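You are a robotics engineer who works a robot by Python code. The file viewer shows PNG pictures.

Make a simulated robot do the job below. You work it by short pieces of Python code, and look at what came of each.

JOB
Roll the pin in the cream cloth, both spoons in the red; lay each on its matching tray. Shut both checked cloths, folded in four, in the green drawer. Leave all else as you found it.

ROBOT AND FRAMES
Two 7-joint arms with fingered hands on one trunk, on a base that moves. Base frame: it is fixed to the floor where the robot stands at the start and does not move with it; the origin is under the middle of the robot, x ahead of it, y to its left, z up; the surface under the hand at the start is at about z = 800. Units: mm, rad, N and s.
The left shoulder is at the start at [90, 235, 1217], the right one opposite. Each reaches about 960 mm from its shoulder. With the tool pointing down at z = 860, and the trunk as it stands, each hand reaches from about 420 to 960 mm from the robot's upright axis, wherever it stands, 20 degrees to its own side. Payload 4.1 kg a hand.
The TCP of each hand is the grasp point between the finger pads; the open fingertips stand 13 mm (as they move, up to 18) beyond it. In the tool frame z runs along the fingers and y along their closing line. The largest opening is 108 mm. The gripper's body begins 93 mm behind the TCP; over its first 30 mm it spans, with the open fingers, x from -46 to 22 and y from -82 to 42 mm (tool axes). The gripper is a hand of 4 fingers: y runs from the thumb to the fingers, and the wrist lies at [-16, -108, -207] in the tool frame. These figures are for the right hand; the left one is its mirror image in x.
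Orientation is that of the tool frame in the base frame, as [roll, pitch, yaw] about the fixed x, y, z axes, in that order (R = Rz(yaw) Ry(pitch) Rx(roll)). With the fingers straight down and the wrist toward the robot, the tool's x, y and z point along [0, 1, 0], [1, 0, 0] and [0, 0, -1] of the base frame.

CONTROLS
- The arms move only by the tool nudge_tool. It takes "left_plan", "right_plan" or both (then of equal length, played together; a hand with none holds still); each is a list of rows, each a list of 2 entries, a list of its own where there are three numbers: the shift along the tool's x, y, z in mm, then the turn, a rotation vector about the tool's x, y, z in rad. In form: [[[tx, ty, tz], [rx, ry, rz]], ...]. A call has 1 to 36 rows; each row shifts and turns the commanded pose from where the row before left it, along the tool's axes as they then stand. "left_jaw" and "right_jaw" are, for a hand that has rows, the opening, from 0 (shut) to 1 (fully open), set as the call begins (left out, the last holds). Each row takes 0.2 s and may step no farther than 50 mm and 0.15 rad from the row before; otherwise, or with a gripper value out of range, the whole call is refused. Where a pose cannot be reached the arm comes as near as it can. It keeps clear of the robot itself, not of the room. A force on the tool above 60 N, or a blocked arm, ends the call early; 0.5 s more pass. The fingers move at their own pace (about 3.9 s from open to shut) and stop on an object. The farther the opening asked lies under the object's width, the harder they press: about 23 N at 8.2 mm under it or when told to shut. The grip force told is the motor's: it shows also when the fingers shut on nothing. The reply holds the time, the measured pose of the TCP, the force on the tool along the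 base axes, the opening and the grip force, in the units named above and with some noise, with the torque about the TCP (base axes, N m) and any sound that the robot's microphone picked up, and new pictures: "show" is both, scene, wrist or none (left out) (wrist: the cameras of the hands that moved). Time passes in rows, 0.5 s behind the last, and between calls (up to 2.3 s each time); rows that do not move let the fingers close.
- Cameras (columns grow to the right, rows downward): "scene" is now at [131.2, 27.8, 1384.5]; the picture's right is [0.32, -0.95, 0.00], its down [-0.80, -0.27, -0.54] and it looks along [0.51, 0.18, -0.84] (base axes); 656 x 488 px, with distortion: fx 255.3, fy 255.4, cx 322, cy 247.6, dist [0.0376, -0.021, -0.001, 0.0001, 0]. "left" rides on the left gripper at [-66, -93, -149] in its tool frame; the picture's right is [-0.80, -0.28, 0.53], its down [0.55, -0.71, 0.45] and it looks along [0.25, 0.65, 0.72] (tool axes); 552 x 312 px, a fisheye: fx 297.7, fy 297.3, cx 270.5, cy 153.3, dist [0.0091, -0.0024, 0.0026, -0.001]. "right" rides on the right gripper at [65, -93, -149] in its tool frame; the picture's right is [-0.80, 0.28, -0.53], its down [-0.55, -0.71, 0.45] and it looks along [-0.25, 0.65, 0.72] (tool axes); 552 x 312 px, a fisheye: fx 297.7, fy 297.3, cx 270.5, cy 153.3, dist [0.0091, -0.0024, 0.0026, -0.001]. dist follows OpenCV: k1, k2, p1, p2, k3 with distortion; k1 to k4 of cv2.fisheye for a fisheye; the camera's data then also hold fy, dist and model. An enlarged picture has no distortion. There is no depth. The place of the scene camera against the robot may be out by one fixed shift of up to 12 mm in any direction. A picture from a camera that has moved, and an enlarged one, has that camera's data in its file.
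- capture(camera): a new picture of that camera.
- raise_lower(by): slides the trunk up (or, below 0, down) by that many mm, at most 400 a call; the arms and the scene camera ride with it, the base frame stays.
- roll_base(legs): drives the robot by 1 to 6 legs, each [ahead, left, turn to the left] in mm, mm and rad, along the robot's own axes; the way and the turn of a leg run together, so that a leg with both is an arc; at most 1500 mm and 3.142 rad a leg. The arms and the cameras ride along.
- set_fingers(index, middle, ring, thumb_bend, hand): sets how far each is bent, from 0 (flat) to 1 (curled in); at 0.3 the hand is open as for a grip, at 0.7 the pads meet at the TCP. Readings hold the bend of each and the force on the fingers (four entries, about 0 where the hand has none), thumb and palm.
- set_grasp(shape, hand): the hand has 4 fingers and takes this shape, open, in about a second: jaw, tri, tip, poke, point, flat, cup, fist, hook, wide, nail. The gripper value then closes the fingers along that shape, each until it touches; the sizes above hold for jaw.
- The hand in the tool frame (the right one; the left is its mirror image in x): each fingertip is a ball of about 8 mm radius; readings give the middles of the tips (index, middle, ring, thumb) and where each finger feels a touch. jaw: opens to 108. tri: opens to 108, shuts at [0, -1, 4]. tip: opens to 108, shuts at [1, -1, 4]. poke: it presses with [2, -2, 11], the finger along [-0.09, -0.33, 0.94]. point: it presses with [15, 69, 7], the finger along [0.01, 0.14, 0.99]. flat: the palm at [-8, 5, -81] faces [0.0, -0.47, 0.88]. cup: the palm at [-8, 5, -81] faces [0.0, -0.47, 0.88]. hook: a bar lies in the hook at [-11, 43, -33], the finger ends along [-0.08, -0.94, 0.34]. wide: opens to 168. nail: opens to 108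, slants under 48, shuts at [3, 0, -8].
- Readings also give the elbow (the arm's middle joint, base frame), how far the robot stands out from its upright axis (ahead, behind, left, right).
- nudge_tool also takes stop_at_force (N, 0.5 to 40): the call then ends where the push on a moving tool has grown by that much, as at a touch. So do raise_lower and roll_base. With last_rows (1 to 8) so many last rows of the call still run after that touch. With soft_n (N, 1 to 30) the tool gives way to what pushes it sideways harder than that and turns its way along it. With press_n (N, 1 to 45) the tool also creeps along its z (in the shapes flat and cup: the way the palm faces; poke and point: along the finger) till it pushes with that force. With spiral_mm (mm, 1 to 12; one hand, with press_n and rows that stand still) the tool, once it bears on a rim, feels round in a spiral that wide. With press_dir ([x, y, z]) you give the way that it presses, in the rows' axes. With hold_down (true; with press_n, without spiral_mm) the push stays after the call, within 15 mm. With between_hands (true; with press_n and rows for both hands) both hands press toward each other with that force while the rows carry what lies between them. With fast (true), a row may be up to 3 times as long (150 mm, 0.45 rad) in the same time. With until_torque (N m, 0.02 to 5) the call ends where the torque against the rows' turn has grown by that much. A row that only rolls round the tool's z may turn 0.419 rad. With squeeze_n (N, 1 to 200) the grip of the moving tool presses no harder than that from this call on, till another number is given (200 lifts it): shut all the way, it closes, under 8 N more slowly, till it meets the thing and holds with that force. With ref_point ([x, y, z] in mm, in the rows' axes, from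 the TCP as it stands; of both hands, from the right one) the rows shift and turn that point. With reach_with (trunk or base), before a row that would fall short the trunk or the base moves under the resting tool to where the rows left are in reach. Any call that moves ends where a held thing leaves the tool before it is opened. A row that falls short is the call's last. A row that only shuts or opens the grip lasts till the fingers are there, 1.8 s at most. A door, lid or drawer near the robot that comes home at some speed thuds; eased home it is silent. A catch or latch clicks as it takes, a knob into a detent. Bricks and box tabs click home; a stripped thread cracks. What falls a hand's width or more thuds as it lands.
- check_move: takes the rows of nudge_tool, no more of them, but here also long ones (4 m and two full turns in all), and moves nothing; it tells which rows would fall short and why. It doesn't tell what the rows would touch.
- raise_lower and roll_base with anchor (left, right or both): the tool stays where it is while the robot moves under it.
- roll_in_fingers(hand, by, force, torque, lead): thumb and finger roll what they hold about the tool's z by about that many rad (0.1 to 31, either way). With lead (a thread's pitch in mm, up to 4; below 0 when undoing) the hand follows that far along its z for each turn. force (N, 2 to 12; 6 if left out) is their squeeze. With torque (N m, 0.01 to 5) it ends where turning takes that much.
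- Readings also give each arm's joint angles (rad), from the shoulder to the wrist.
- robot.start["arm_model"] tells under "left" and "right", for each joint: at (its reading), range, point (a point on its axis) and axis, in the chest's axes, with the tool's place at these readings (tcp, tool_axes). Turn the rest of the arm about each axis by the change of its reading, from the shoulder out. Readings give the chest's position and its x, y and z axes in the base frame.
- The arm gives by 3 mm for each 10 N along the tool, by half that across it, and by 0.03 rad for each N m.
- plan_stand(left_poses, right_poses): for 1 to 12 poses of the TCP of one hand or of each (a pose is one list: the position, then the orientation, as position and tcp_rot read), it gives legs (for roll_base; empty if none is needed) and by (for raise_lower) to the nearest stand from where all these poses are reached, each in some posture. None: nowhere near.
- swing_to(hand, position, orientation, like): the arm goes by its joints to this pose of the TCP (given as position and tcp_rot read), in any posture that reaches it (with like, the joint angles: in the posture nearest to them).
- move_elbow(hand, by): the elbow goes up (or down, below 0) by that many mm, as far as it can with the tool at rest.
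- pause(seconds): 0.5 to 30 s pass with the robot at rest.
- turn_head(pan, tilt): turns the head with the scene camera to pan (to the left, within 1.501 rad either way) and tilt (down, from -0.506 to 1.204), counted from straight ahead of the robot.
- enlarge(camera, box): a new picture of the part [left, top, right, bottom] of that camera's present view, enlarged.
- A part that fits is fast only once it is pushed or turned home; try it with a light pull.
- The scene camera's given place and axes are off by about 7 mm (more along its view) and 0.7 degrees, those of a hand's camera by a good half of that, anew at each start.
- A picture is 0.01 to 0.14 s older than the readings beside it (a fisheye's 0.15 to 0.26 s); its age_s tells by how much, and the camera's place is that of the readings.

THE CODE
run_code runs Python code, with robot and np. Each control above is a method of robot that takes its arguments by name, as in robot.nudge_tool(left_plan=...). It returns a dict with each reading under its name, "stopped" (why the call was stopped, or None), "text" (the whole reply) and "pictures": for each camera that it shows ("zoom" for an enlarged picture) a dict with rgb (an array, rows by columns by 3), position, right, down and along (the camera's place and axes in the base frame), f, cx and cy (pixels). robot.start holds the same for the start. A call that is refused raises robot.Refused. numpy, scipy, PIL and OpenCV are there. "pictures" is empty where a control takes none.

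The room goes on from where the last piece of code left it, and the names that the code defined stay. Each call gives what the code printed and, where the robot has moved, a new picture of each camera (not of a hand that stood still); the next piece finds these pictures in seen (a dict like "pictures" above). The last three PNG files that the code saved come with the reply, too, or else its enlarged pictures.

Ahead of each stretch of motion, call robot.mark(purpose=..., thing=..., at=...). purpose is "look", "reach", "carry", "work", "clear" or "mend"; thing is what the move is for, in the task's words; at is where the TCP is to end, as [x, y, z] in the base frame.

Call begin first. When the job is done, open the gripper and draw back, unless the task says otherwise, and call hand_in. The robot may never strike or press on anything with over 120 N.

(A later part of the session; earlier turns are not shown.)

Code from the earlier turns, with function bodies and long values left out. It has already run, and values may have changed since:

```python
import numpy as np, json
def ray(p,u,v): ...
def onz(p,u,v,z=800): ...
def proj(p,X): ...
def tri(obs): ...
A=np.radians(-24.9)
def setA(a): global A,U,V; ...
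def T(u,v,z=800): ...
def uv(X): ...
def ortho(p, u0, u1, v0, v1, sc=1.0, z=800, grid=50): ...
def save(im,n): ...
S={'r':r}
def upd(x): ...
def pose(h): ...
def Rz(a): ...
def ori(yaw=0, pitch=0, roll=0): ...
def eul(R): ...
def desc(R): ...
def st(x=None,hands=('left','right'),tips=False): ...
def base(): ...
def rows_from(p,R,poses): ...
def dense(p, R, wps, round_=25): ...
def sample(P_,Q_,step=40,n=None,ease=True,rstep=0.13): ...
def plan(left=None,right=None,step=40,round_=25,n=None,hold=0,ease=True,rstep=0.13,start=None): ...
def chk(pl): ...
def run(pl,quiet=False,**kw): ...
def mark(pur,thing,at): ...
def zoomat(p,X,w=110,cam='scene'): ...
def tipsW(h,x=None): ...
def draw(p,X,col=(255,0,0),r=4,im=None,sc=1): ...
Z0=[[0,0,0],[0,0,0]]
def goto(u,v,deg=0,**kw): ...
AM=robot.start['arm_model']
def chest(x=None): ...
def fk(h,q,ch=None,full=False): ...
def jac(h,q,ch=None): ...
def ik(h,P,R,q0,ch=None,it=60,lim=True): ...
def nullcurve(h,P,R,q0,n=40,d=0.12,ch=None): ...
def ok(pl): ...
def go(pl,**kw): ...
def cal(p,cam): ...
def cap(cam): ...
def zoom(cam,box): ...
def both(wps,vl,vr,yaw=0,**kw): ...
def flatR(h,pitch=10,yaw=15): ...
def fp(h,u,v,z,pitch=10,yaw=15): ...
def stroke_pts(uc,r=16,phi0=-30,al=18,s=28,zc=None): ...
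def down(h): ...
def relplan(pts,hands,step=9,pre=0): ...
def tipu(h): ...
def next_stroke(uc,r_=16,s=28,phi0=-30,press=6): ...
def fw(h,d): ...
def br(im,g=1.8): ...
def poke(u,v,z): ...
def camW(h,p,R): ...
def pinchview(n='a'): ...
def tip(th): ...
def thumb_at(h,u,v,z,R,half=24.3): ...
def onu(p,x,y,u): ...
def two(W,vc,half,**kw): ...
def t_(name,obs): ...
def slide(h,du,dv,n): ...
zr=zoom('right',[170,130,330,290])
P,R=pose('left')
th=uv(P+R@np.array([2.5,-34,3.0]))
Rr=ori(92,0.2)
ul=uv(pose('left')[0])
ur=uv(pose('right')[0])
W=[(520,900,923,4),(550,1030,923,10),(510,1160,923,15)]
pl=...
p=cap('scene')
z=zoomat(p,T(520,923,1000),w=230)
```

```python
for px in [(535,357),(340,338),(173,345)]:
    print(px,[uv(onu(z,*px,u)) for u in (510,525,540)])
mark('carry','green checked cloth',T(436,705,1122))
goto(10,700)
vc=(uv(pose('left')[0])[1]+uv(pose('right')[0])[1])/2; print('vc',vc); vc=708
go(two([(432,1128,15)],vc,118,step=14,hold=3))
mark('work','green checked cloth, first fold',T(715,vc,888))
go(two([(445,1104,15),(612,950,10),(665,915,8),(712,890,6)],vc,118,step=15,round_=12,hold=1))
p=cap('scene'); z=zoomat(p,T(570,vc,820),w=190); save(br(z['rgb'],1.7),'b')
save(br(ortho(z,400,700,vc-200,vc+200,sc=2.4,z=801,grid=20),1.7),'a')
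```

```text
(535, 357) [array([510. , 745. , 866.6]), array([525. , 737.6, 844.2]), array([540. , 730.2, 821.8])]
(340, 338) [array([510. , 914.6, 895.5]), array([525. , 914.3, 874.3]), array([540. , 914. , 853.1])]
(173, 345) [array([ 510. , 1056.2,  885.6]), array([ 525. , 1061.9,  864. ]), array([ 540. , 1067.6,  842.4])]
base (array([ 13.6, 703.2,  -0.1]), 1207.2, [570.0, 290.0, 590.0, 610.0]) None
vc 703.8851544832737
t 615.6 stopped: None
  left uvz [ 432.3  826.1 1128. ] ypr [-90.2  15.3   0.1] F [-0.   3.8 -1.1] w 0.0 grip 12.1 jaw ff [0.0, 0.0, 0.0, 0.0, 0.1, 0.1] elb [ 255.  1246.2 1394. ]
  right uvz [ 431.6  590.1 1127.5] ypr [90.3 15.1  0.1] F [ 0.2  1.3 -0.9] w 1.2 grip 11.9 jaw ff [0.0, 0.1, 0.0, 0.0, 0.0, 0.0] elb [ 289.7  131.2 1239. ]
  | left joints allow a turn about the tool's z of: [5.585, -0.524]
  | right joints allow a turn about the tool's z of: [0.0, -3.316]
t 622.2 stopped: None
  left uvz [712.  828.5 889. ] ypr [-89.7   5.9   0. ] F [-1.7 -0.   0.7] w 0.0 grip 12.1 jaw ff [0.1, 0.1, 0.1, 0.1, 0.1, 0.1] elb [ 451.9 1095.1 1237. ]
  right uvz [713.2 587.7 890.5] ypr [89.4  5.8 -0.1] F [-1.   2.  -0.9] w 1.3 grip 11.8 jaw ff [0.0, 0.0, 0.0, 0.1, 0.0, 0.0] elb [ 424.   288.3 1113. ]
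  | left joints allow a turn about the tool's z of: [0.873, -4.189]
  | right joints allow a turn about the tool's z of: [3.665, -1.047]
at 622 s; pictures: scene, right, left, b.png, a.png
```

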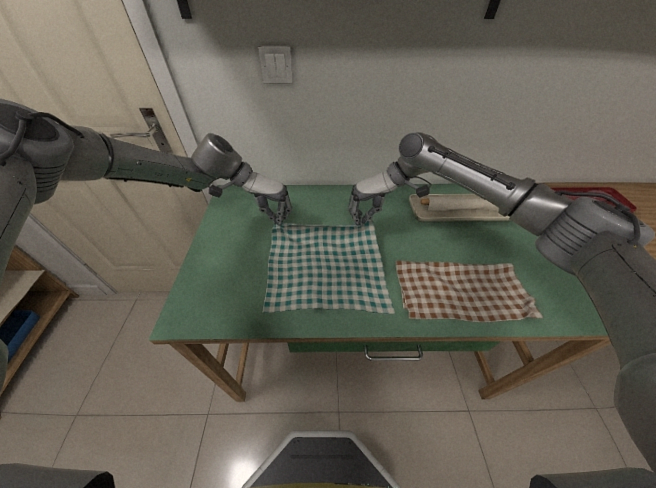

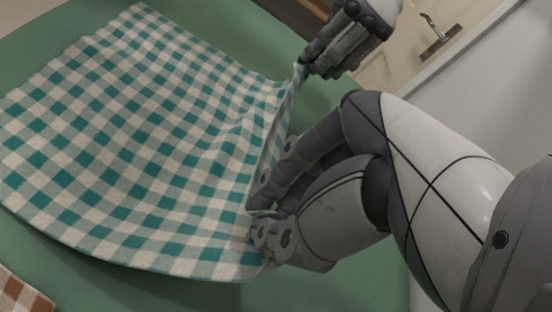

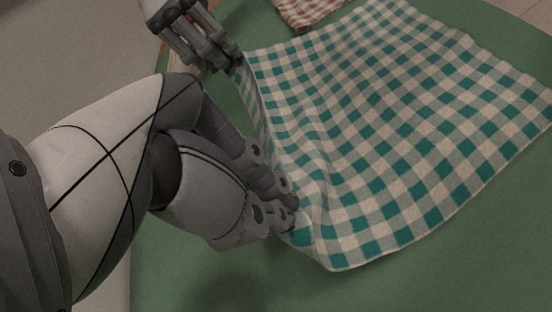

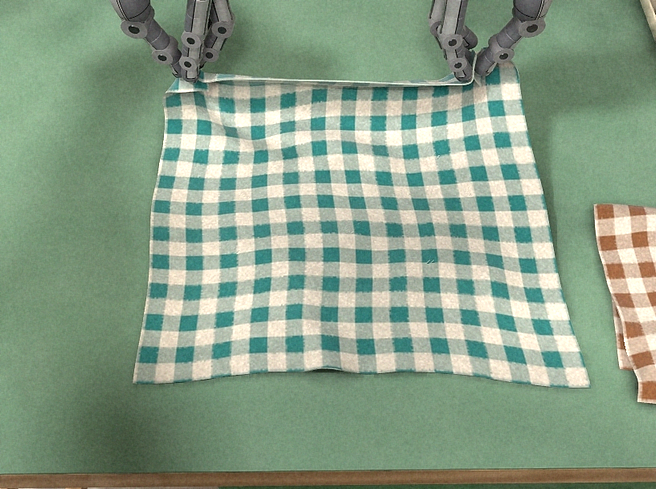

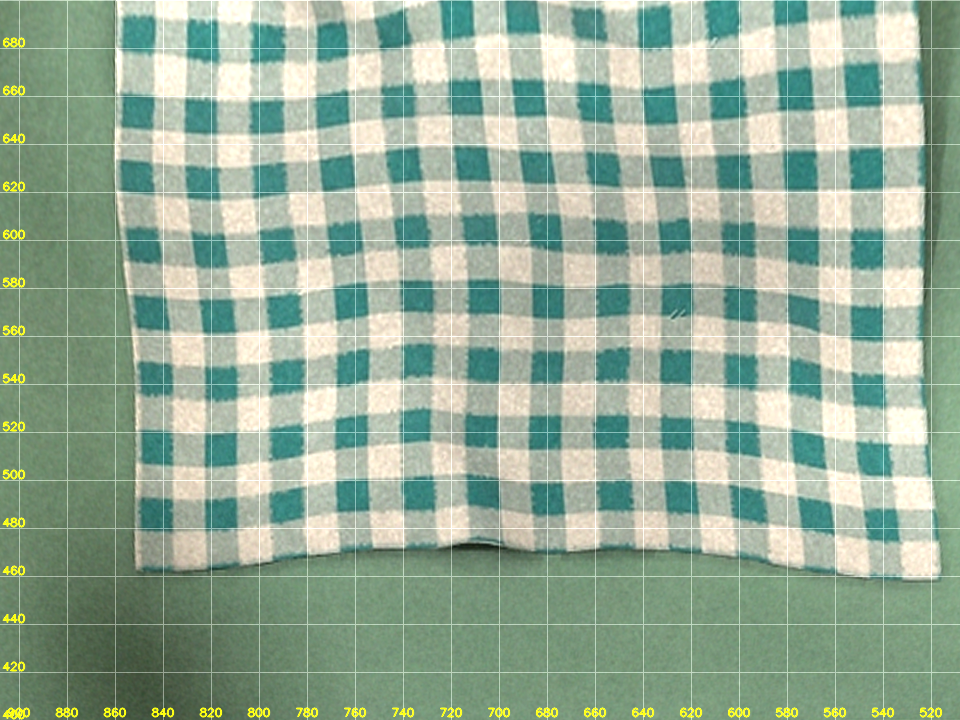

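```python
mark('work','green checked cloth, first fold',T(482,698,826))
WL=[(688,926,6,704),(632,937,5,701),(565,908,4,699),(505,858,3,698),(483,826,2,698)]
pl=plan(left=[(T(u,vv+119,z_),ori(-90,pt)) for u,z_,pt,vv in WL],right=[(T(u-2,vv-119,z_),ori(90,pt)) for (u,z_,pt,vv) in WL],step=18,round_=25,hold=1)
go(pl)
p=cap('scene'); z=zoomat(p,T(550,690,810),w=190); save(br(z['rgb'],1.7),'b')
save(br(ortho(z,420,680,490,890,sc=2.4,z=803,grid=20),1.7),'a')
save(np.hstack([br(zoom('left',[190,60,442,312])['rgb'],2.0),br(zoom('right',[110,60,362,312])['rgb'],2.0)]),'c')
```

```text
t 626.5 stopped: None
  left uvz [481.7 817.7 826. ] ypr [-90.3   1.6  -0.3] F [-1.1 -0.6  0.9] w 0.0 grip 12.2 jaw ff [0.0, 0.0, 0.0, 0.0, 0.0, 0.0] elb [ 407.9 1166.2 1256. ]
  right uvz [480.4 577.8 826.9] ypr [90.3  2.   0.1] F [-0.3  0.7 -0.4] w 1.3 grip 12.4 jaw ff [0.0, 0.0, 0.0, 0.0, 0.0, 0.0] elb [ 313.8  174.3 1084. ]
  | left joints allow a turn about the tool's z of: [4.887, -2.618]
  | right joints allow a turn about the tool's z of: [2.443, -4.014]
at 626 s; pictures: scene, right, left, b.png, a.png, c.png
```

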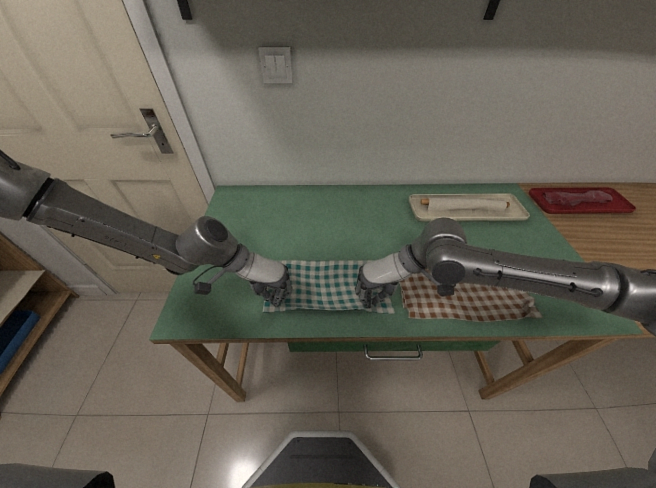

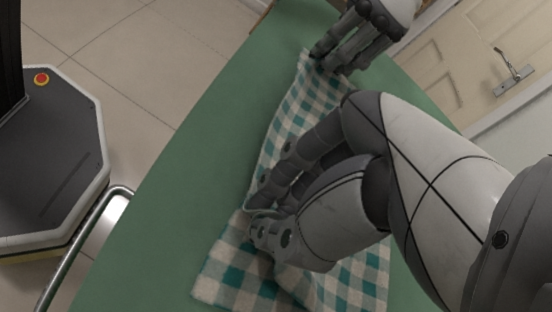

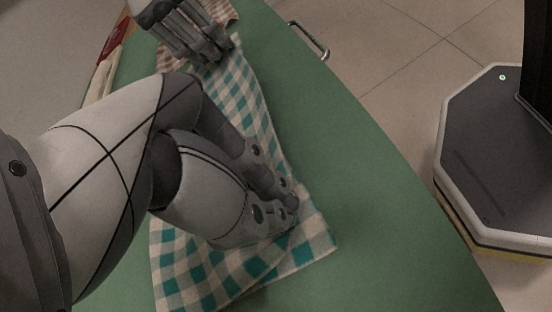

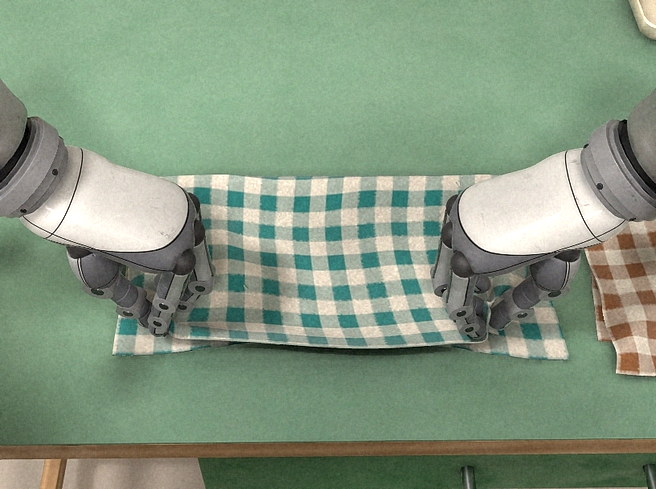

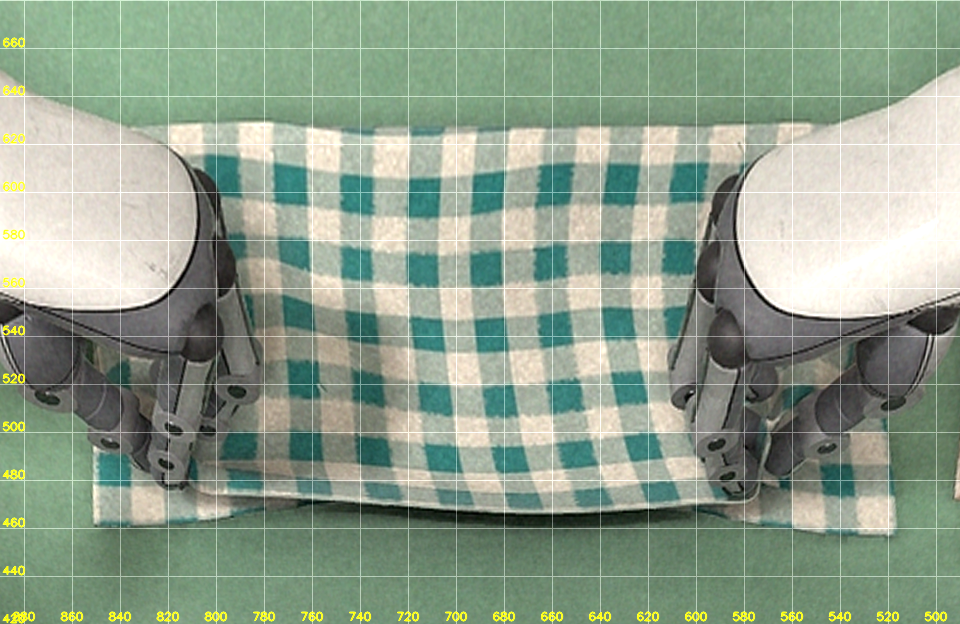

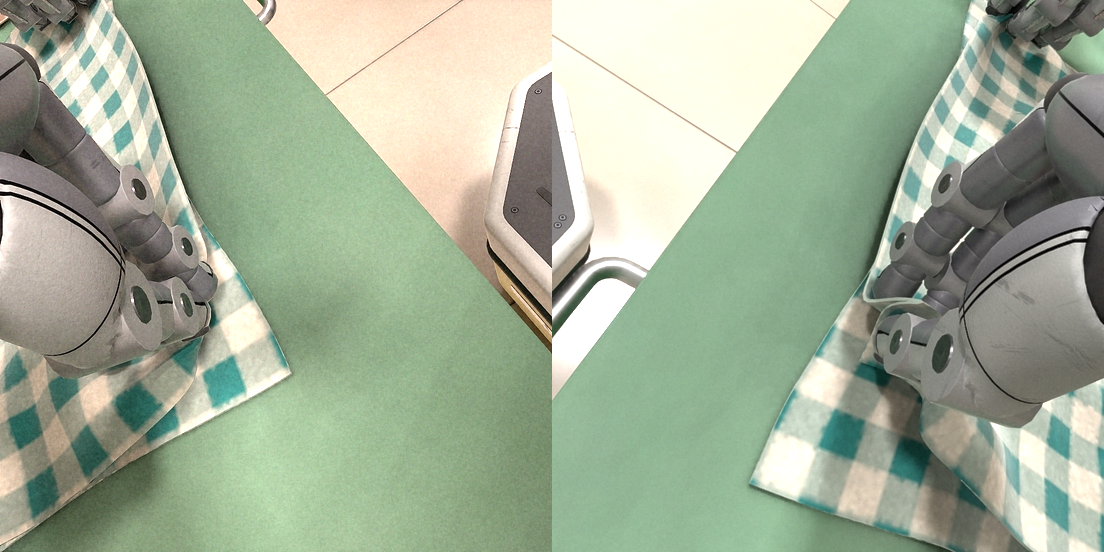

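```python
mark('clear','green checked cloth',T(490,698,900))
go(plan(left=[(T(480,830,836),ori(-90,0))],right=[(T(478,560,838),ori(90,0))],n=7),left_jaw=0.42,right_jaw=0.52,squeeze_n=200)
go(plan(left=[(T(480,832,870),ori(-90,0)),(T(470,880,915),ori(-75,3))],right=[(T(478,558,872),ori(90,0)),(T(450,510,915),ori(70,5))],step=18,round_=12))
p=cap('scene'); z=zoomat(p,T(550,690,810),w=190); save(br(z['rgb'],1.7),'b')
save(br(ortho(z,420,680,490,890,sc=2.4,z=803,grid=20),1.7),'a')
```

```text
t 628.4 stopped: None
  left uvz [480.  829.9 836. ] ypr [-89.8   0.4  -0.1] F [-0.8 -1.4  3.2] w 43.8 grip 0.0 jaw ff [0.1, 0.0, 0.0, 0.0, 0.0, 0.0] elb [ 404.  1169.8 1272. ]
  right uvz [478.5 560.  837.9] ypr [89.8 -0.  -0.1] F [-0.9  0.5 -0.6] w 55.6 grip 0.1 jaw ff [0.1, 0.1, 0.0, 0.1, 0.0, 0.0] elb [ 308.1  165.1 1098. ]
  | left joints allow a turn about the tool's z of: [5.061, -2.618]
  | right joints allow a turn about the tool's z of: [1.92, -4.014]
t 630.9 stopped: None
  left uvz [468.6 879.8 915.5] ypr [-75.2   2.9   0.1] F [1.2 3.1 2. ] w 43.8 grip 0.1 jaw ff [0.0, 0.0, 0.1, 0.0, 0.1, 0.0] elb [ 329.2 1226.6 1333. ]
  right uvz [449.9 510.6 914.9] ypr [70.1  4.8  0.1] F [-0.8  0.2 -0.4] w 55.6 grip 0.1 jaw ff [0.0, 0.1, 0.0, 0.0, 0.1, 0.0] elb [ 227.2  106.6 1161. ]
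  | left joints allow a turn about the tool's z of: [6.283, -0.873]
  | right joints allow a turn about the tool's z of: [0.0, -3.491]
at 631 s; pictures: scene, right, left, b.png, a.png
```

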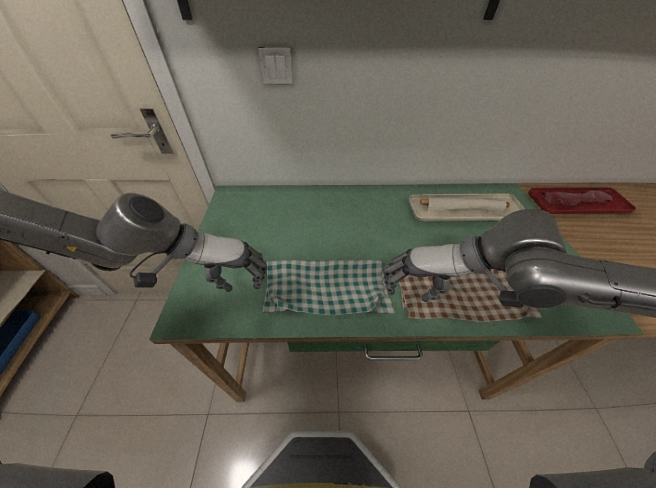

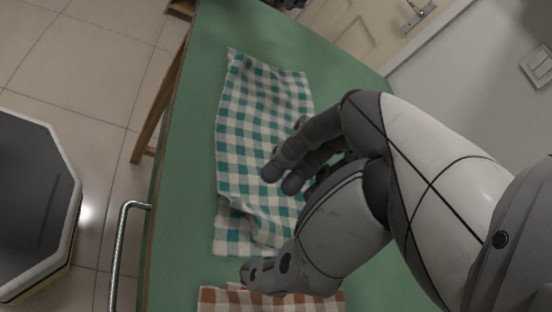

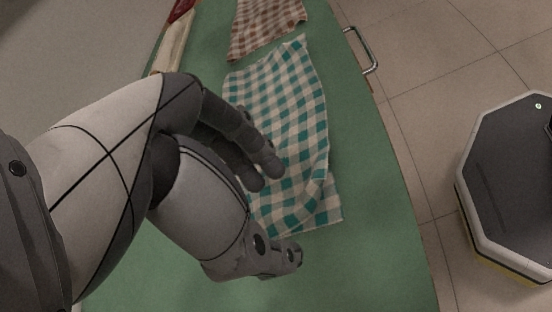

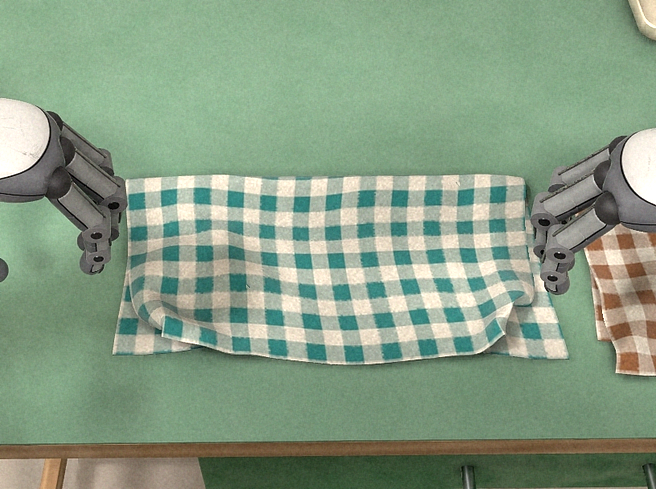

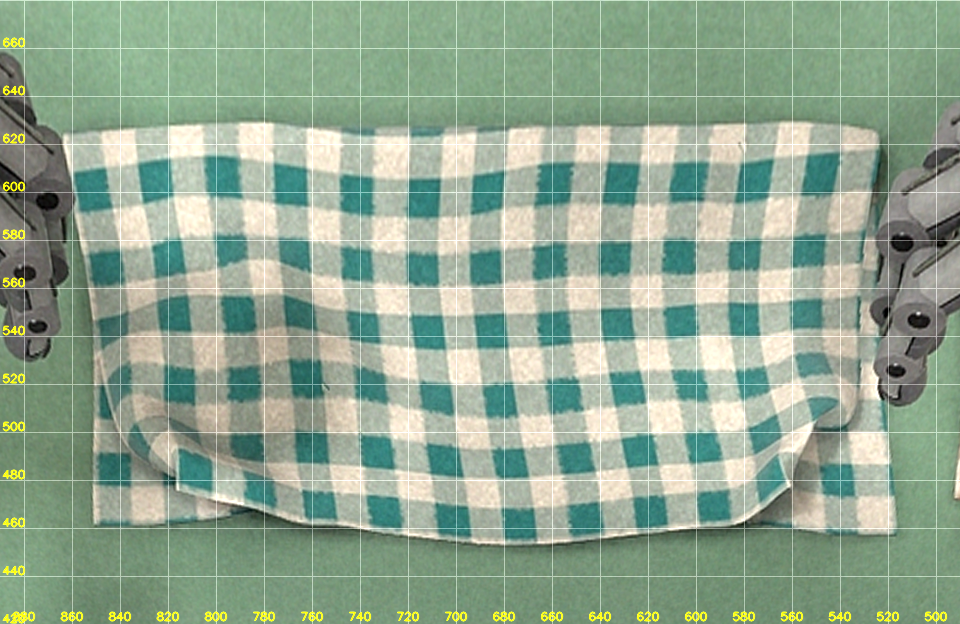

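```python
l=cap('left'); r=cap('right')
zl=zoomat(l,T(490,820,808),w=100,cam='left'); zr=zoomat(r,T(488,555,808),w=100,cam='right')
save(np.hstack([br(zl['rgb'],2.0),br(zr['rgb'],2.0)]),'a')
z1=zoomat(p,T(490,822,808),w=42); z2=zoomat(p,T(488,552,808),w=42)
save(np.hstack([br(z1['rgb'],1.8),br(z2['rgb'],1.8)]),'b')
```

```text
at 631 s; pictures: a.png, b.png
```

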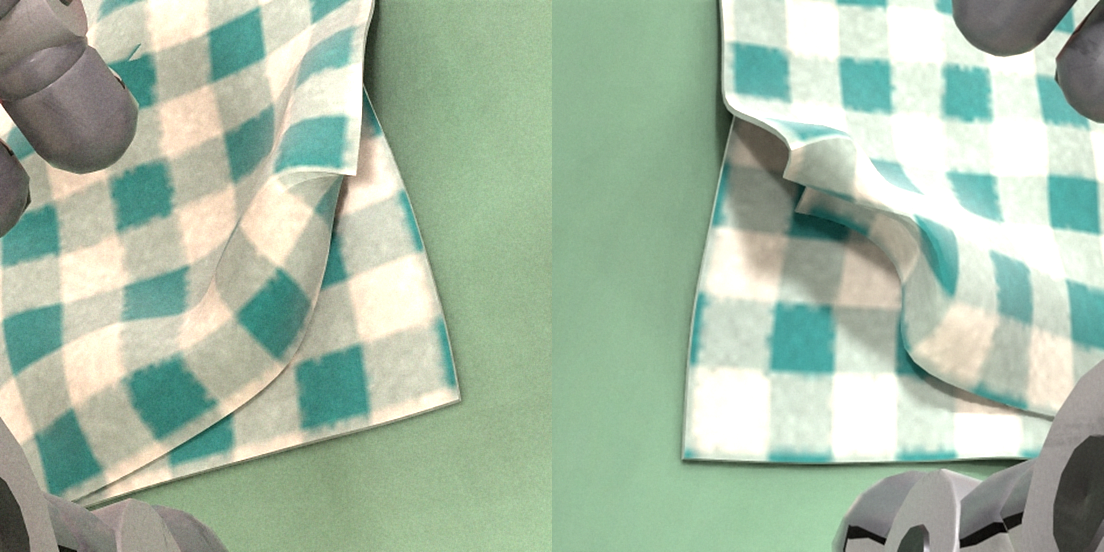

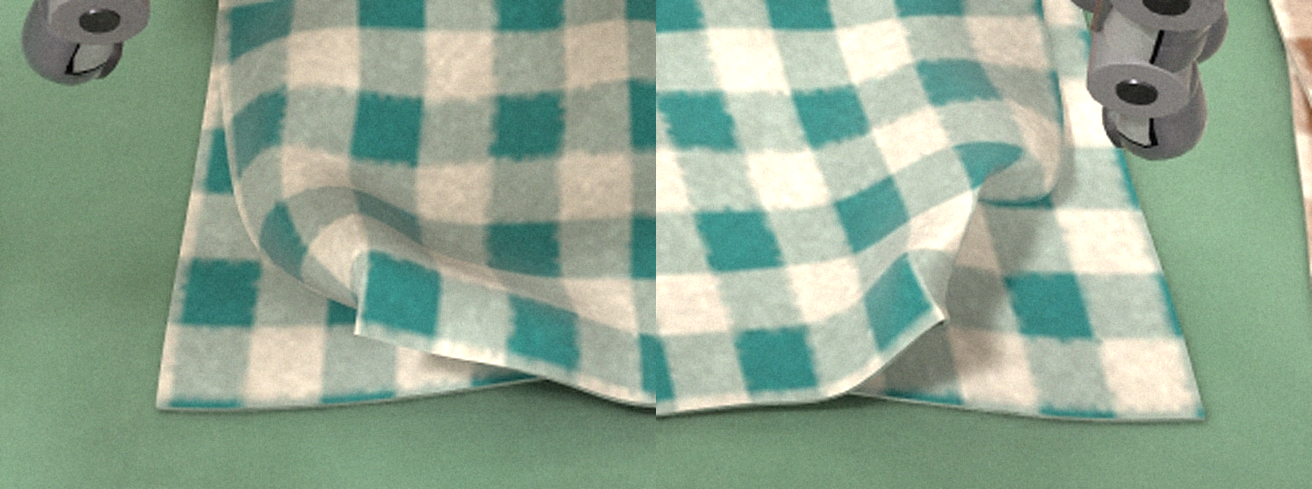

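```python
zl=zoom('left',[325,10,405,90]); zr=zoom('right',[70,172,210,312]); zs=zoom('scene',[350,325,440,380])
save(np.hstack([br(zl['rgb'],2.0),br(zr['rgb'],2.0)]),'a')
save(br(zs['rgb'],2.0),'b')
save(br(zoom('scene',[270,300,520,400])['rgb'],2.2),'c')
```

```text
at 631 s; pictures: a.png, b.png, c.png
```

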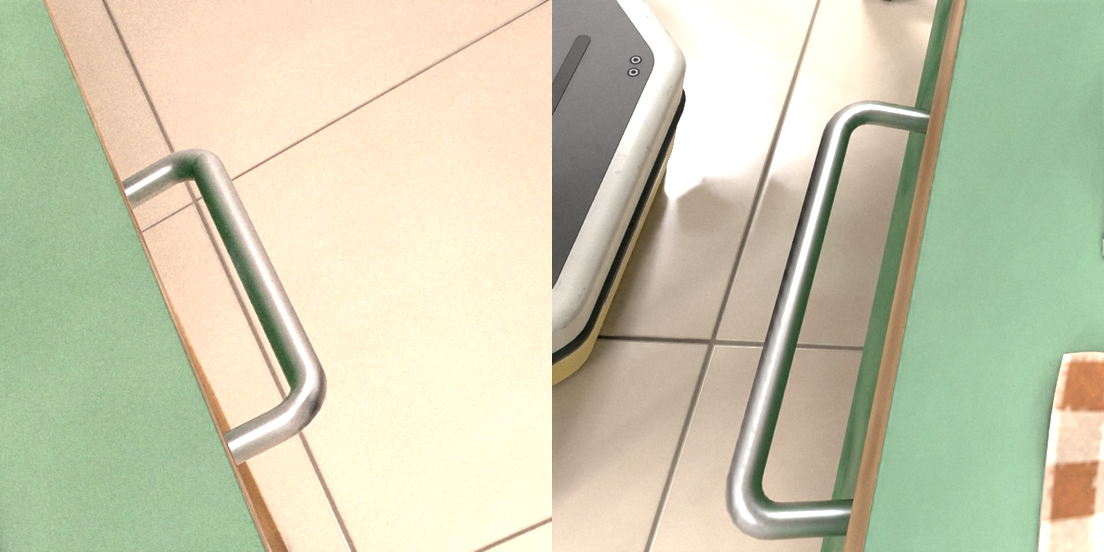

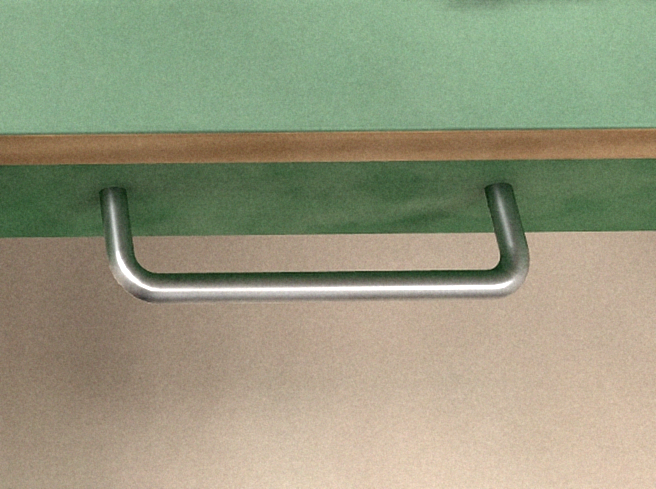

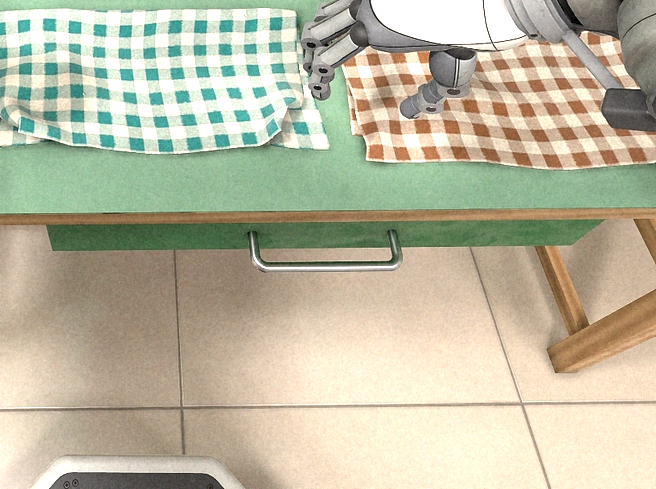

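```python
zc=zoom('scene',[270,300,520,400])
t_('left bend',[(zl,307,405),(zr,850-552,119),(zs,130,281)])
t_('right bend',[(zl,200,166),(zr,750-552,513),(zs,510,277)])
t_('left bend s-r',[(zr,850-552,119),(zs,130,281)])
t_('right bend s-r',[(zr,750-552,513),(zs,510,277)])
for px in [(112,189),(498,185)]: print('foot',[uv(onu(zs,*px,u)) for u in (410,420,430)])
for px in [(51,250),(574,246)]: print('front bottom',[uv(onu(zc,*px,u)) for u in (410,420,430)])
print('table edge',uv(onz(zs,330,130,800)),uv(onu(zs,330,161,402)), uv(onz(zr,905-552,300,800)))
```

```text
left bend [379.7 583.8 720.2] [1.2, 3.4, 2.2]
right bend [381.6 451.3 719.1] [2.1, 4.9, 3.2]
left bend s-r [380.5 583.9 719.3] [2.8, 2.8]
right bend s-r [382.8 451.  718.6] [4.0, 4.0]
foot [array([410. , 585.7, 719.2]), array([420. , 581.2, 692.3]), array([430. , 576.6, 665.3])]
foot [array([410. , 447. , 722.4]), array([420. , 436.9, 695.6]), array([430. , 426.9, 668.8])]
front bottom [array([410., 792., 668.]), array([420. , 795.6, 639. ]), array([430. , 799.2, 610. ])]
front bottom [array([410. , 242.4, 677.1]), array([420. , 224.2, 648.5]), array([430. , 206.1, 619.8])]
table edge [399.1 526.2 800. ] [402.  518.4 766.1] [402.9 499.  800. ]
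at 631 s; pictures: 1023_zoom.png
```

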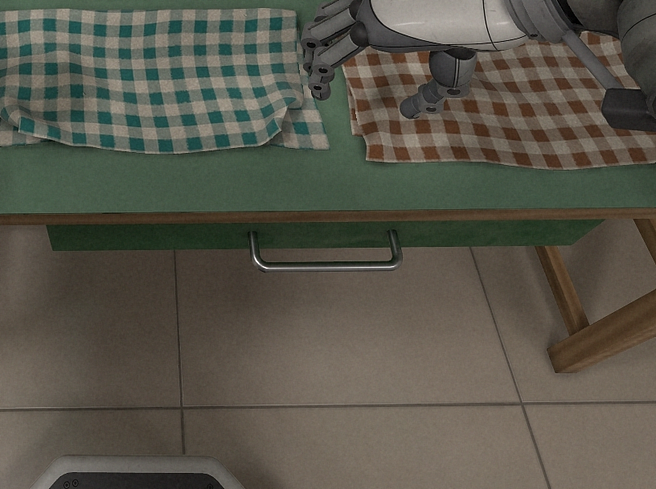

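```python
def PS(u,v,z,R): return [float(x) for x in T(u,v,z)]+[float(x) for x in eul(R)]
def stand(L=None,R=None):
    kw={}
    if L: kw['left_poses']=L
    if R: kw['right_poses']=R
    x=robot.plan_stand(**kw); 
    b=S['r']['robot x, y, heading']; P=np.array(b[:2]); h=b[2]
    print(x['text'][:300])
    if x.get('legs') is not None:
        for a,l_,t in x['legs']:
            P=P+a*np.array([np.cos(h+t/2),np.sin(h+t/2)])+l_*np.array([-np.sin(h+t/2),np.cos(h+t/2)]); h+=t
        print('   ->',uv(np.r_[P,0]),np.degrees(h-A),x.get('by'))
Rh=ori(0,55)
stand(R=[PS(377,517,720,Rh),PS(110,517,720,Rh)])
Lp=[PS(612,685,813,ori(-90,0)),PS(345,740,880,ori(-90,0)),PS(345,570,692,ori(-90,0))]
Rp_=[PS(478,685,813,ori(90,0)),PS(210,740,880,ori(90,0)),PS(210,570,692,ori(90,0))]
stand(L=Lp,R=Rp_)
stand(L=Lp,R=Rp_+[PS(377,517,720,Rh),PS(110,517,720,Rh)])
```

```text
legs: [[0.0, 75.0, 0.0]]
by: 0.0
   -> [ 13.6 778.3   0. ] 0.03363169132227216 0.0
legs: [[0.0, 0.0, -0.262]]
by: 100.0
   -> [ 13.6 703.3   0. ] -14.977862541105294 100.0
legs: [[0.0, 0.0, -0.262]]
by: 100.0
   -> [ 13.6 703.3   0. ] -14.977862541105294 100.0
at 631 s; pictures: scene
```

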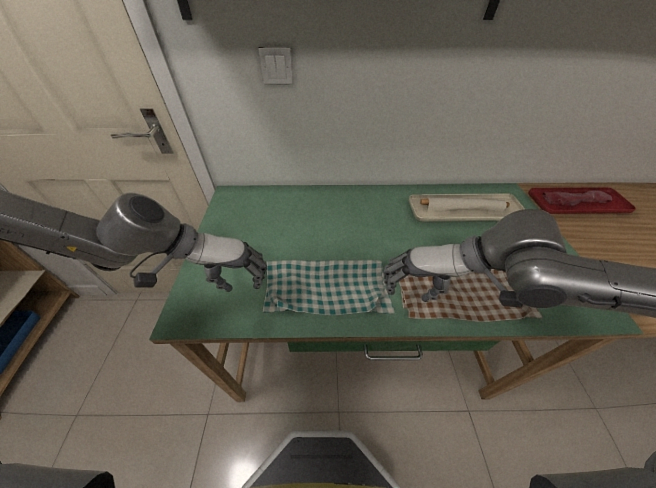

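```python
print(AM['right']['range']); print(S['r']['right_joint angles'],S['r']['left_joint angles'])
b0=base()[0]
def sim(ub,vb,dz,left=None,right=None):
    sh=T(b0[0]-ub,b0[1]-vb,-dz)
    f=lambda W:[(P+sh,R) for P,R in W] if W else None
    pl=plan(left=f(left),right=f(right),step=120,rstep=0.35,ease=False,round_=1)
    return len(next(iter(pl.values()))),robot.check_move(**pl)['text'].split('\n')[0][:330]
for ub,vb,dz in [(-170,700,0),(-170,740,0),(-170,780,0),(-160,740,-60)]:
    print(ub,vb,dz)
    print('  pull',sim(ub,vb,dz,right=[(T(300,517,790),ori(0,50)),(T(377,517,720),Rh),(T(110,517,720),Rh)]))
    print('  cloth',sim(ub,vb,dz,left=[(T(612,685,813),ori(-90,0)),(T(600,700,1000),ori(-90,0)),(T(345,740,880),ori(-90,0)),(T(345,570,692),ori(-90,0))],right=[(T(478,685,813),ori(90,0)),(T(466,700,1000),ori(90,0)),(T(210,740,880),ori(90,0)),(T(210,570,692),ori(90,0))]))
```

```text
[[-1.15192, 2.96706], [-0.40143, 2.56563], [-2.56563, 2.56563], [0.03491, 2.51327], [-2.86234, 2.86234], [-2.00713, 2.00713], [-3.00197, 3.00197]]
[0.628, 1.377, -0.948, 2.505, 1.194, -0.724, 0.047] [1.714, 1.306, -2.37, 2.19, -0.335, 0.086, 1.566]
-170 700 0
  pull (8, 'every row is in reach')
  cloth (10, 'every row is in reach')
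-170 740 0
  pull (8, 'every row is in reach')
  cloth (10, 'left hand would fall short: row 4, 5 (row 4: the arm is stretched; short by 26.0 mm and 0.017 rad; another posture of the arm reaches the last pose; with reach_with the robot looks for a place from which the rows are in reach)')
-170 780 0
  pull (8, 'every row is in reach')
  cloth (10, 'left hand would fall short: row 4, 5 (row 4: joint 3 at its end (1 is at the shoulder); short by 39.0 mm and 0.017 rad; another posture of the arm reaches the last pose; with reach_with the robot looks for a place from which the rows are in reach)')
-160 740 -60
  pull (8, 'every row is in reach')
  cloth (10, 'every row is in reach')
at 631 s; pictures: scene
```

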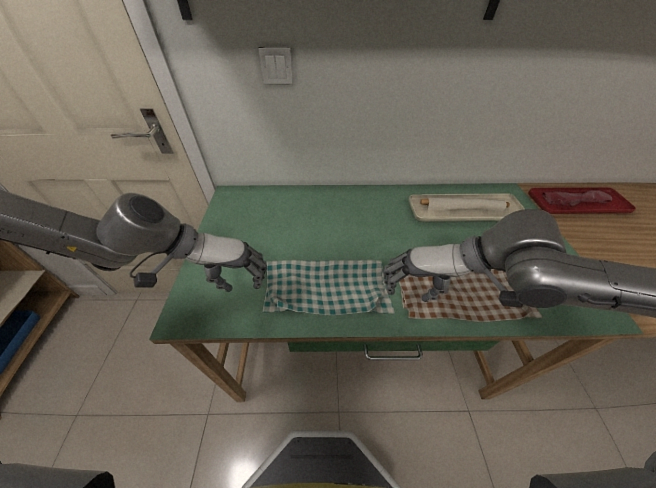

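```python
mark('reach','handle of the green drawer',T(335,517,748))
goto(-170,700)
go(plan(right=[(T(290,515,830),ori(25,35)),(T(332,517,752),Rh)],step=25,rstep=0.13),right_jaw=0.36)
st(tips=True)
p=cap('scene'); r=cap('right'); l=cap('left')
B=[T(377,v,720) for v in (455,486,517,548,580)]
save(br(draw(r,B,sc=2),1.8),'a')
z=zoomat(p,T(377,517,720),w=110); save(br(draw(z,B),1.8),'b')
```

```text
base (array([-166.9,  697. ,   -0.1]), 1207.7, [510.0, 290.0, 610.0, 660.0]) None
t 637.3 stopped: None
  right uvz [331.7 517.6 752.6] ypr [ 0.1 55.2 -0.2] F [-0.6 -0.3  1.2] w 38.7 grip 0.0 jaw ff [0.1, 0.0, 0.1, 0.0, 0.0, 0.0] elb [-174.  325.  855.]
  | right joints allow a turn about the tool's z of: [1.047, -5.411]
t 637.3 stopped: None
  left uvz [287.  877.  915.6] ypr [-75.3   3.    0.1] F [-0.7  1.1  0.9] w 43.8 grip 0.1 jaw ff [0.0, 0.0, 0.1, 0.0, 0.1, 0.0] elb [ 147.8 1222.9 1333. ]
    tips [[-8.7, 30.1, 3.8], [10.2, 29.6, 4.1], [27.6, 31.0, -0.2], [2.8, -30.3, 3.2]] q [1.714, 1.306, -2.365, 2.185, -0.346, 0.089, 1.58] bend [0.53, 0.53, 0.53, 0.54]
  right uvz [331.7 517.6 752.6] ypr [ 0.1 55.2 -0.2] F [-0.6 -0.3  1.2] w 38.7 grip 0.0 jaw ff [0.1, 0.0, 0.1, 0.0, 0.0, 0.0] elb [-174.  325.  855.]
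    tips [[9.2, 27.1, 3.5], [-9.3, 28.2, 3.5], [-28.9, 27.3, 0.2], [-1.3, -28.2, 3.4]] q [-0.248, 0.403, -0.538, 1.691, -1.902, -0.59, 2.19] bend [0.56, 0.55, 0.56, 0.56]
  | right joints allow a turn about the tool's z of: [1.047, -5.411]
at 637 s; pictures: scene, right, left, a.png, b.png
```

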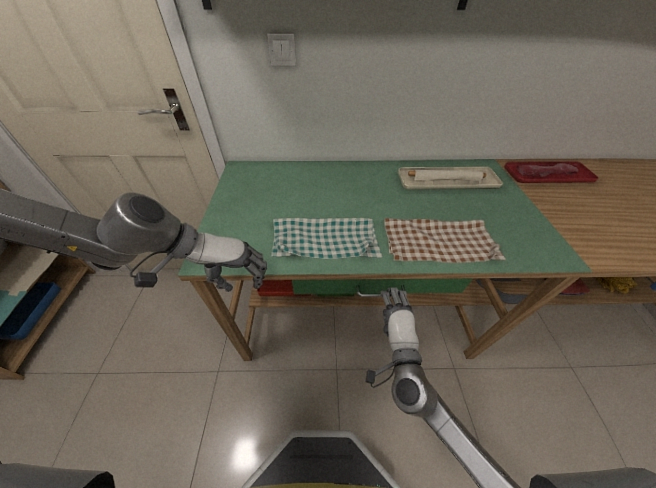

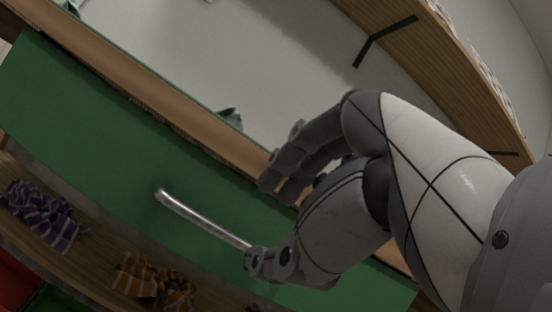

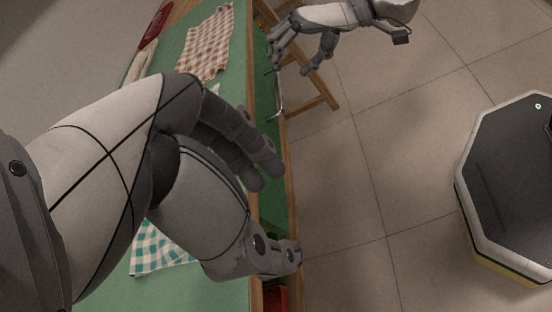

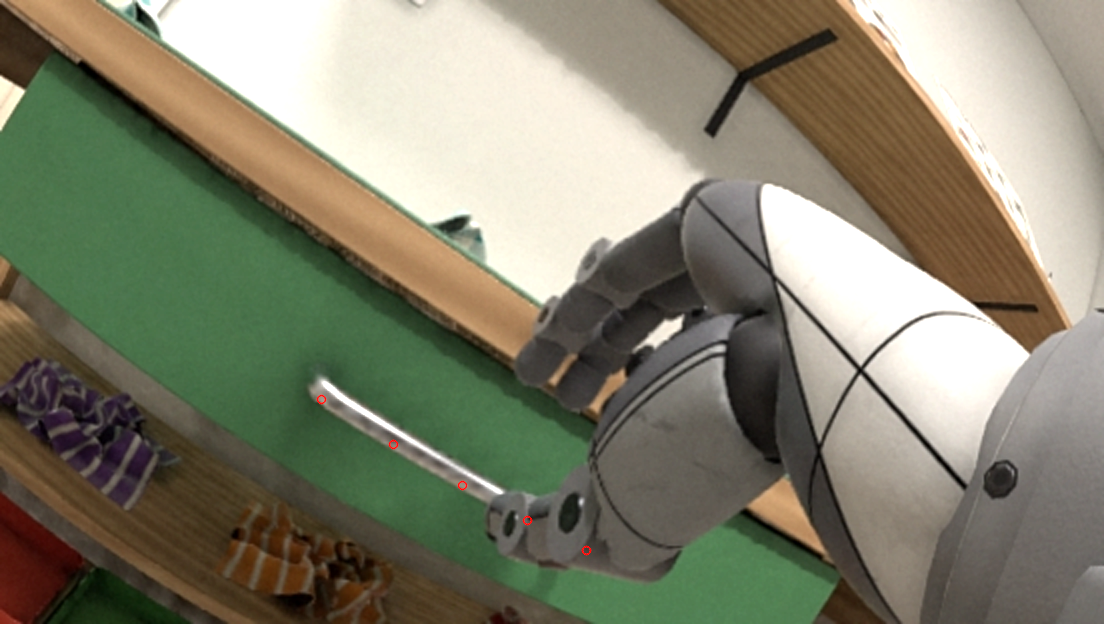

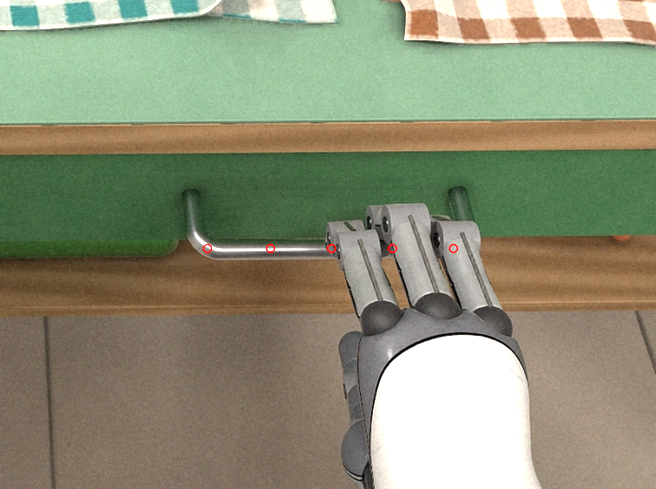

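```python
def planeint(obs):
    N=[];d=[]
    for q,x,y in obs:
        o,dr=ray(q,x,y); n=np.cross(dr,V); n/=np.linalg.norm(n); N.append([n@U,n[2]]); d.append(n@o)
    return np.linalg.lstsq(np.array(N),np.array(d),rcond=None)[0]
print(planeint([(r,200,215.5),(z,270,249.5)]))
ub_,zb_=planeint([(r,200,215.5),(z,270,249.5)]); ub_+=1.5
mark('reach','handle of the green drawer',T(ub_,522,zb_))
go(plan(right=[(T(ub_+1,522,zb_-1),Rh)],step=12),stop_at_force=10)
run({'right_plan':[Z0]*7},right_jaw=0,squeeze_n=200)
st(hands=['right'],tips=True); print(S['r'].get('right_touch'))
save(br(zoom('right',[140,100,352,312])['rgb'],2.0),'a')
```

```text
[372.4 726.5]
t 640.4 stopped: None
  right uvz [375.3 521.6 724.7] ypr [ 0.1 55.  -0.2] F [-1.   0.5  2.1] w 38.7 grip 0.0 jaw ff [0.0, 0.0, 0.0, 0.0, 0.1, 0.0] elb [-125.9  330.7  846. ]
  | right joints allow a turn about the tool's z of: [1.047, -5.76]
t 643.9 stopped: None
  right uvz [374.6 521.5 725.3] ypr [ 0.5 55.1 -0.7] F [-2.8  0.5  4.3] w 3.6 grip 23.0 jaw ff [9.7, 6.6, 4.3, 0.1, 20.3, 0.0] elb [-126.9  330.3  846.9]
  | right joints allow a turn about the tool's z of: [1.047, -5.76]
t 643.9 stopped: None
  right uvz [374.6 521.5 725.3] ypr [ 0.5 55.1 -0.7] F [-2.8  0.5  4.3] w 3.6 grip 23.0 jaw ff [9.7, 6.6, 4.3, 0.1, 20.3, 0.0] elb [-126.9  330.3  846.9]
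    tips [[6.7, 7.8, 4.3], [-8.9, 8.9, 4.3], [-26.9, 7.2, -0.2], [1.2, -11.4, 2.4]] q [-0.127, 0.384, -0.557, 1.531, -1.92, -0.613, 2.264] bend [0.7, 0.69, 0.7, 0.68]
  | right joints allow a turn about the tool's z of: [1.047, -5.76]
[[7.6, 3.3, 5.6], [-9.4, 3.6, 5.3], [-27.1, 2.6, 3.3], [1.3, -6.4, 5.7]]
at 644 s; pictures: scene, right, a.png
```

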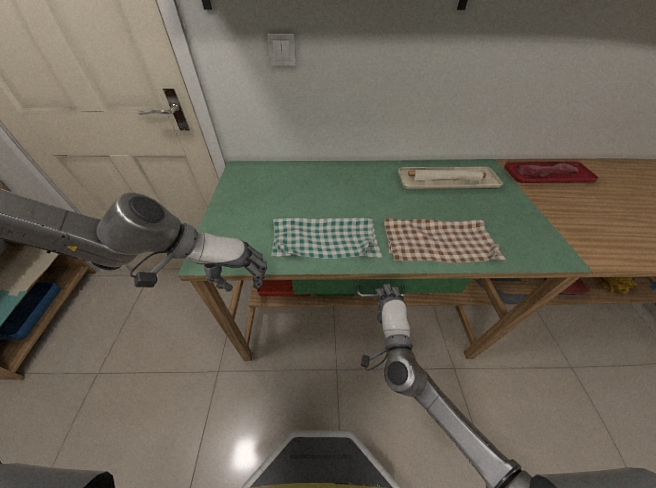

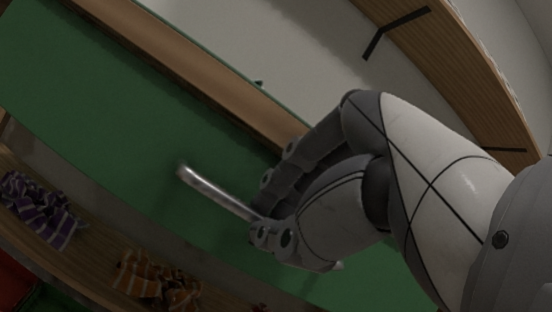

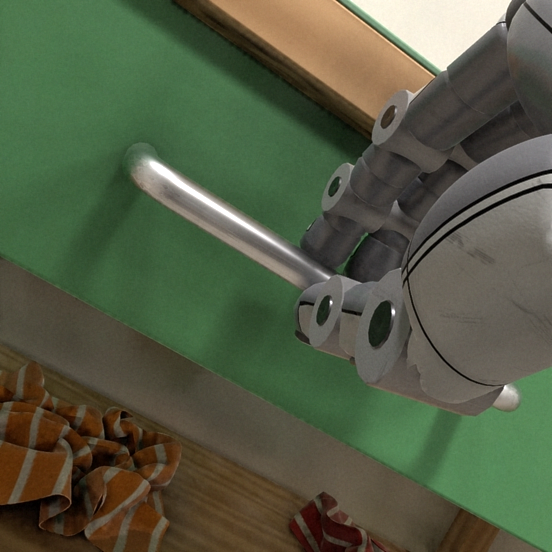

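```python
mark('work','green drawer',T(110,522,725))
go(plan(right=[(T(104,521.5,725),Rh)],step=20),stop_at_force=16)
st(hands=['right'],tips=True); print(S['r'].get('right_touch'))
p=cap('scene'); z=zoomat(p,T(270,517,740),w=280); save(br(z['rgb'],1.8),'b')
```

```text
t 645.0 stopped: stopped in row 2 (right hand): the held thing left the tool; the commanded pose is now the measured one
  right uvz [355.5 520.7 725.1] ypr [-0.  55.1 -0.2] F [0.5 0.3 0.8] w 3.2 grip 6.4 jaw ff [0.1, 0.0, 0.1, 0.1, 0.1, 0.0] elb [-141.7  326.7  849. ]
  | right joints allow a turn about the tool's z of: [1.222, -5.585]
  | stopped in row 2 (right hand): the held thing left the tool; the commanded pose is now the measured one
t 645.0 stopped: stopped in row 2 (right hand): the held thing left the tool; the commanded pose is now the measured one
  right uvz [355.5 520.7 725.1] ypr [-0.  55.1 -0.2] F [0.5 0.3 0.8] w 3.2 grip 6.4 jaw ff [0.1, 0.0, 0.1, 0.1, 0.1, 0.0] elb [-141.7  326.7  849. ]
    tips [[9.1, 8.8, 4.6], [-10.4, 5.7, 3.1], [-27.0, 4.6, -0.4], [2.2, -1.6, 0.7]] q [-0.166, 0.398, -0.571, 1.564, -1.927, -0.634, 2.267] bend [0.7, 0.71, 0.71, 0.73]
  | right joints allow a turn about the tool's z of: [1.222, -5.585]
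  | stopped in row 2 (right hand): the held thing left the tool; the commanded pose is now the measured one
None
at 645 s; pictures: scene, right, b.png
```

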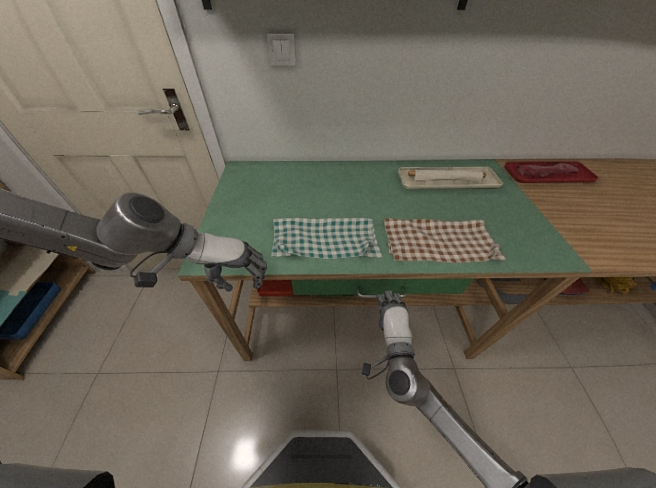

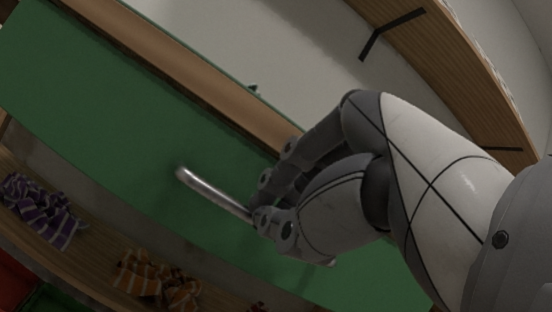

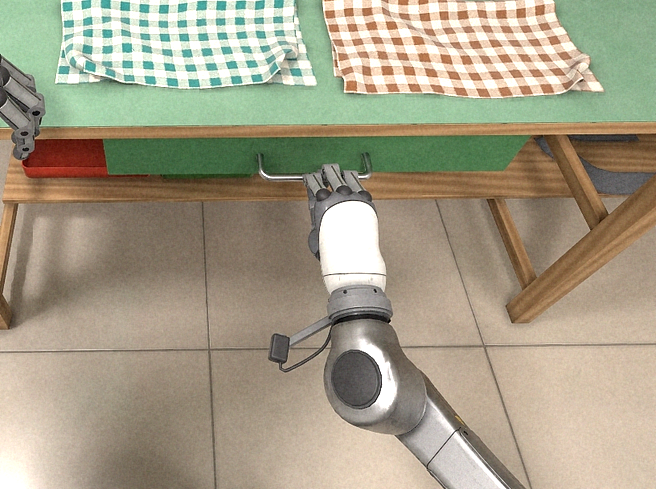

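```python
z=zoomat(p,T(377,517,720),w=110); save(br(draw(z,B),1.8),'b')
mark('mend','handle of the green drawer',T(385,522,716))
run({'right_plan':[Z0]*2},right_jaw=0.26,quiet=True)
go(plan(right=[(T(366,522,728),Rh),(T(385,522,716),Rh)],step=8,round_=5),stop_at_force=10)
run({'right_plan':[Z0]*6},right_jaw=0,squeeze_n=200)
st(hands=['right'],tips=True); print(S['r'].get('right_touch'))
save(br(zoom('right',[140,100,352,312])['rgb'],2.0),'a')
```

```text
t 648.1 stopped: None
  right uvz [384.7 521.4 715.8] ypr [ 0.1 55.1 -0.2] F [-0.1  0.3  1.1] w 28.2 grip 0.1 jaw ff [0.0, 0.0, 0.0, 0.0, 0.0, 0.1] elb [-113.4  329.9  846. ]
  | right joints allow a turn about the tool's z of: [1.222, -5.76]
t 651.4 stopped: None
  right uvz [386.  520.5 713.8] ypr [ 0.  55.1 -0.1] F [ 2.4 -2.2 -1. ] w 0.0 grip 23.3 jaw ff [15.2, 0.0, 1.1, 0.1, 23.9, 0.0] elb [-112.1  329.4  846. ]
  | right joints allow a turn about the tool's z of: [1.222, -5.76]
t 651.4 stopped: None
  right uvz [386.  520.5 713.8] ypr [ 0.  55.1 -0.1] F [ 2.4 -2.2 -1. ] w 0.0 grip 23.3 jaw ff [15.2, 0.0, 1.1, 0.1, 23.9, 0.0] elb [-112.1  329.4  846. ]
    tips [[12.5, 1.2, 3.2], [-10.1, -0.4, 2.1], [-27.5, 3.3, -0.7], [1.3, -5.6, 1.9]] q [-0.091, 0.387, -0.574, 1.471, -1.929, -0.637, 2.307] bend [0.71, 0.72, 0.71, 0.7]
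  | right joints allow a turn about the tool's z of: [1.222, -5.76]
[[11.0, 1.6, -4.9], None, [-27.9, 3.0, -8.1], [1.6, -4.0, -6.7]]
at 651 s; pictures: scene, right, b.png, a.png
```

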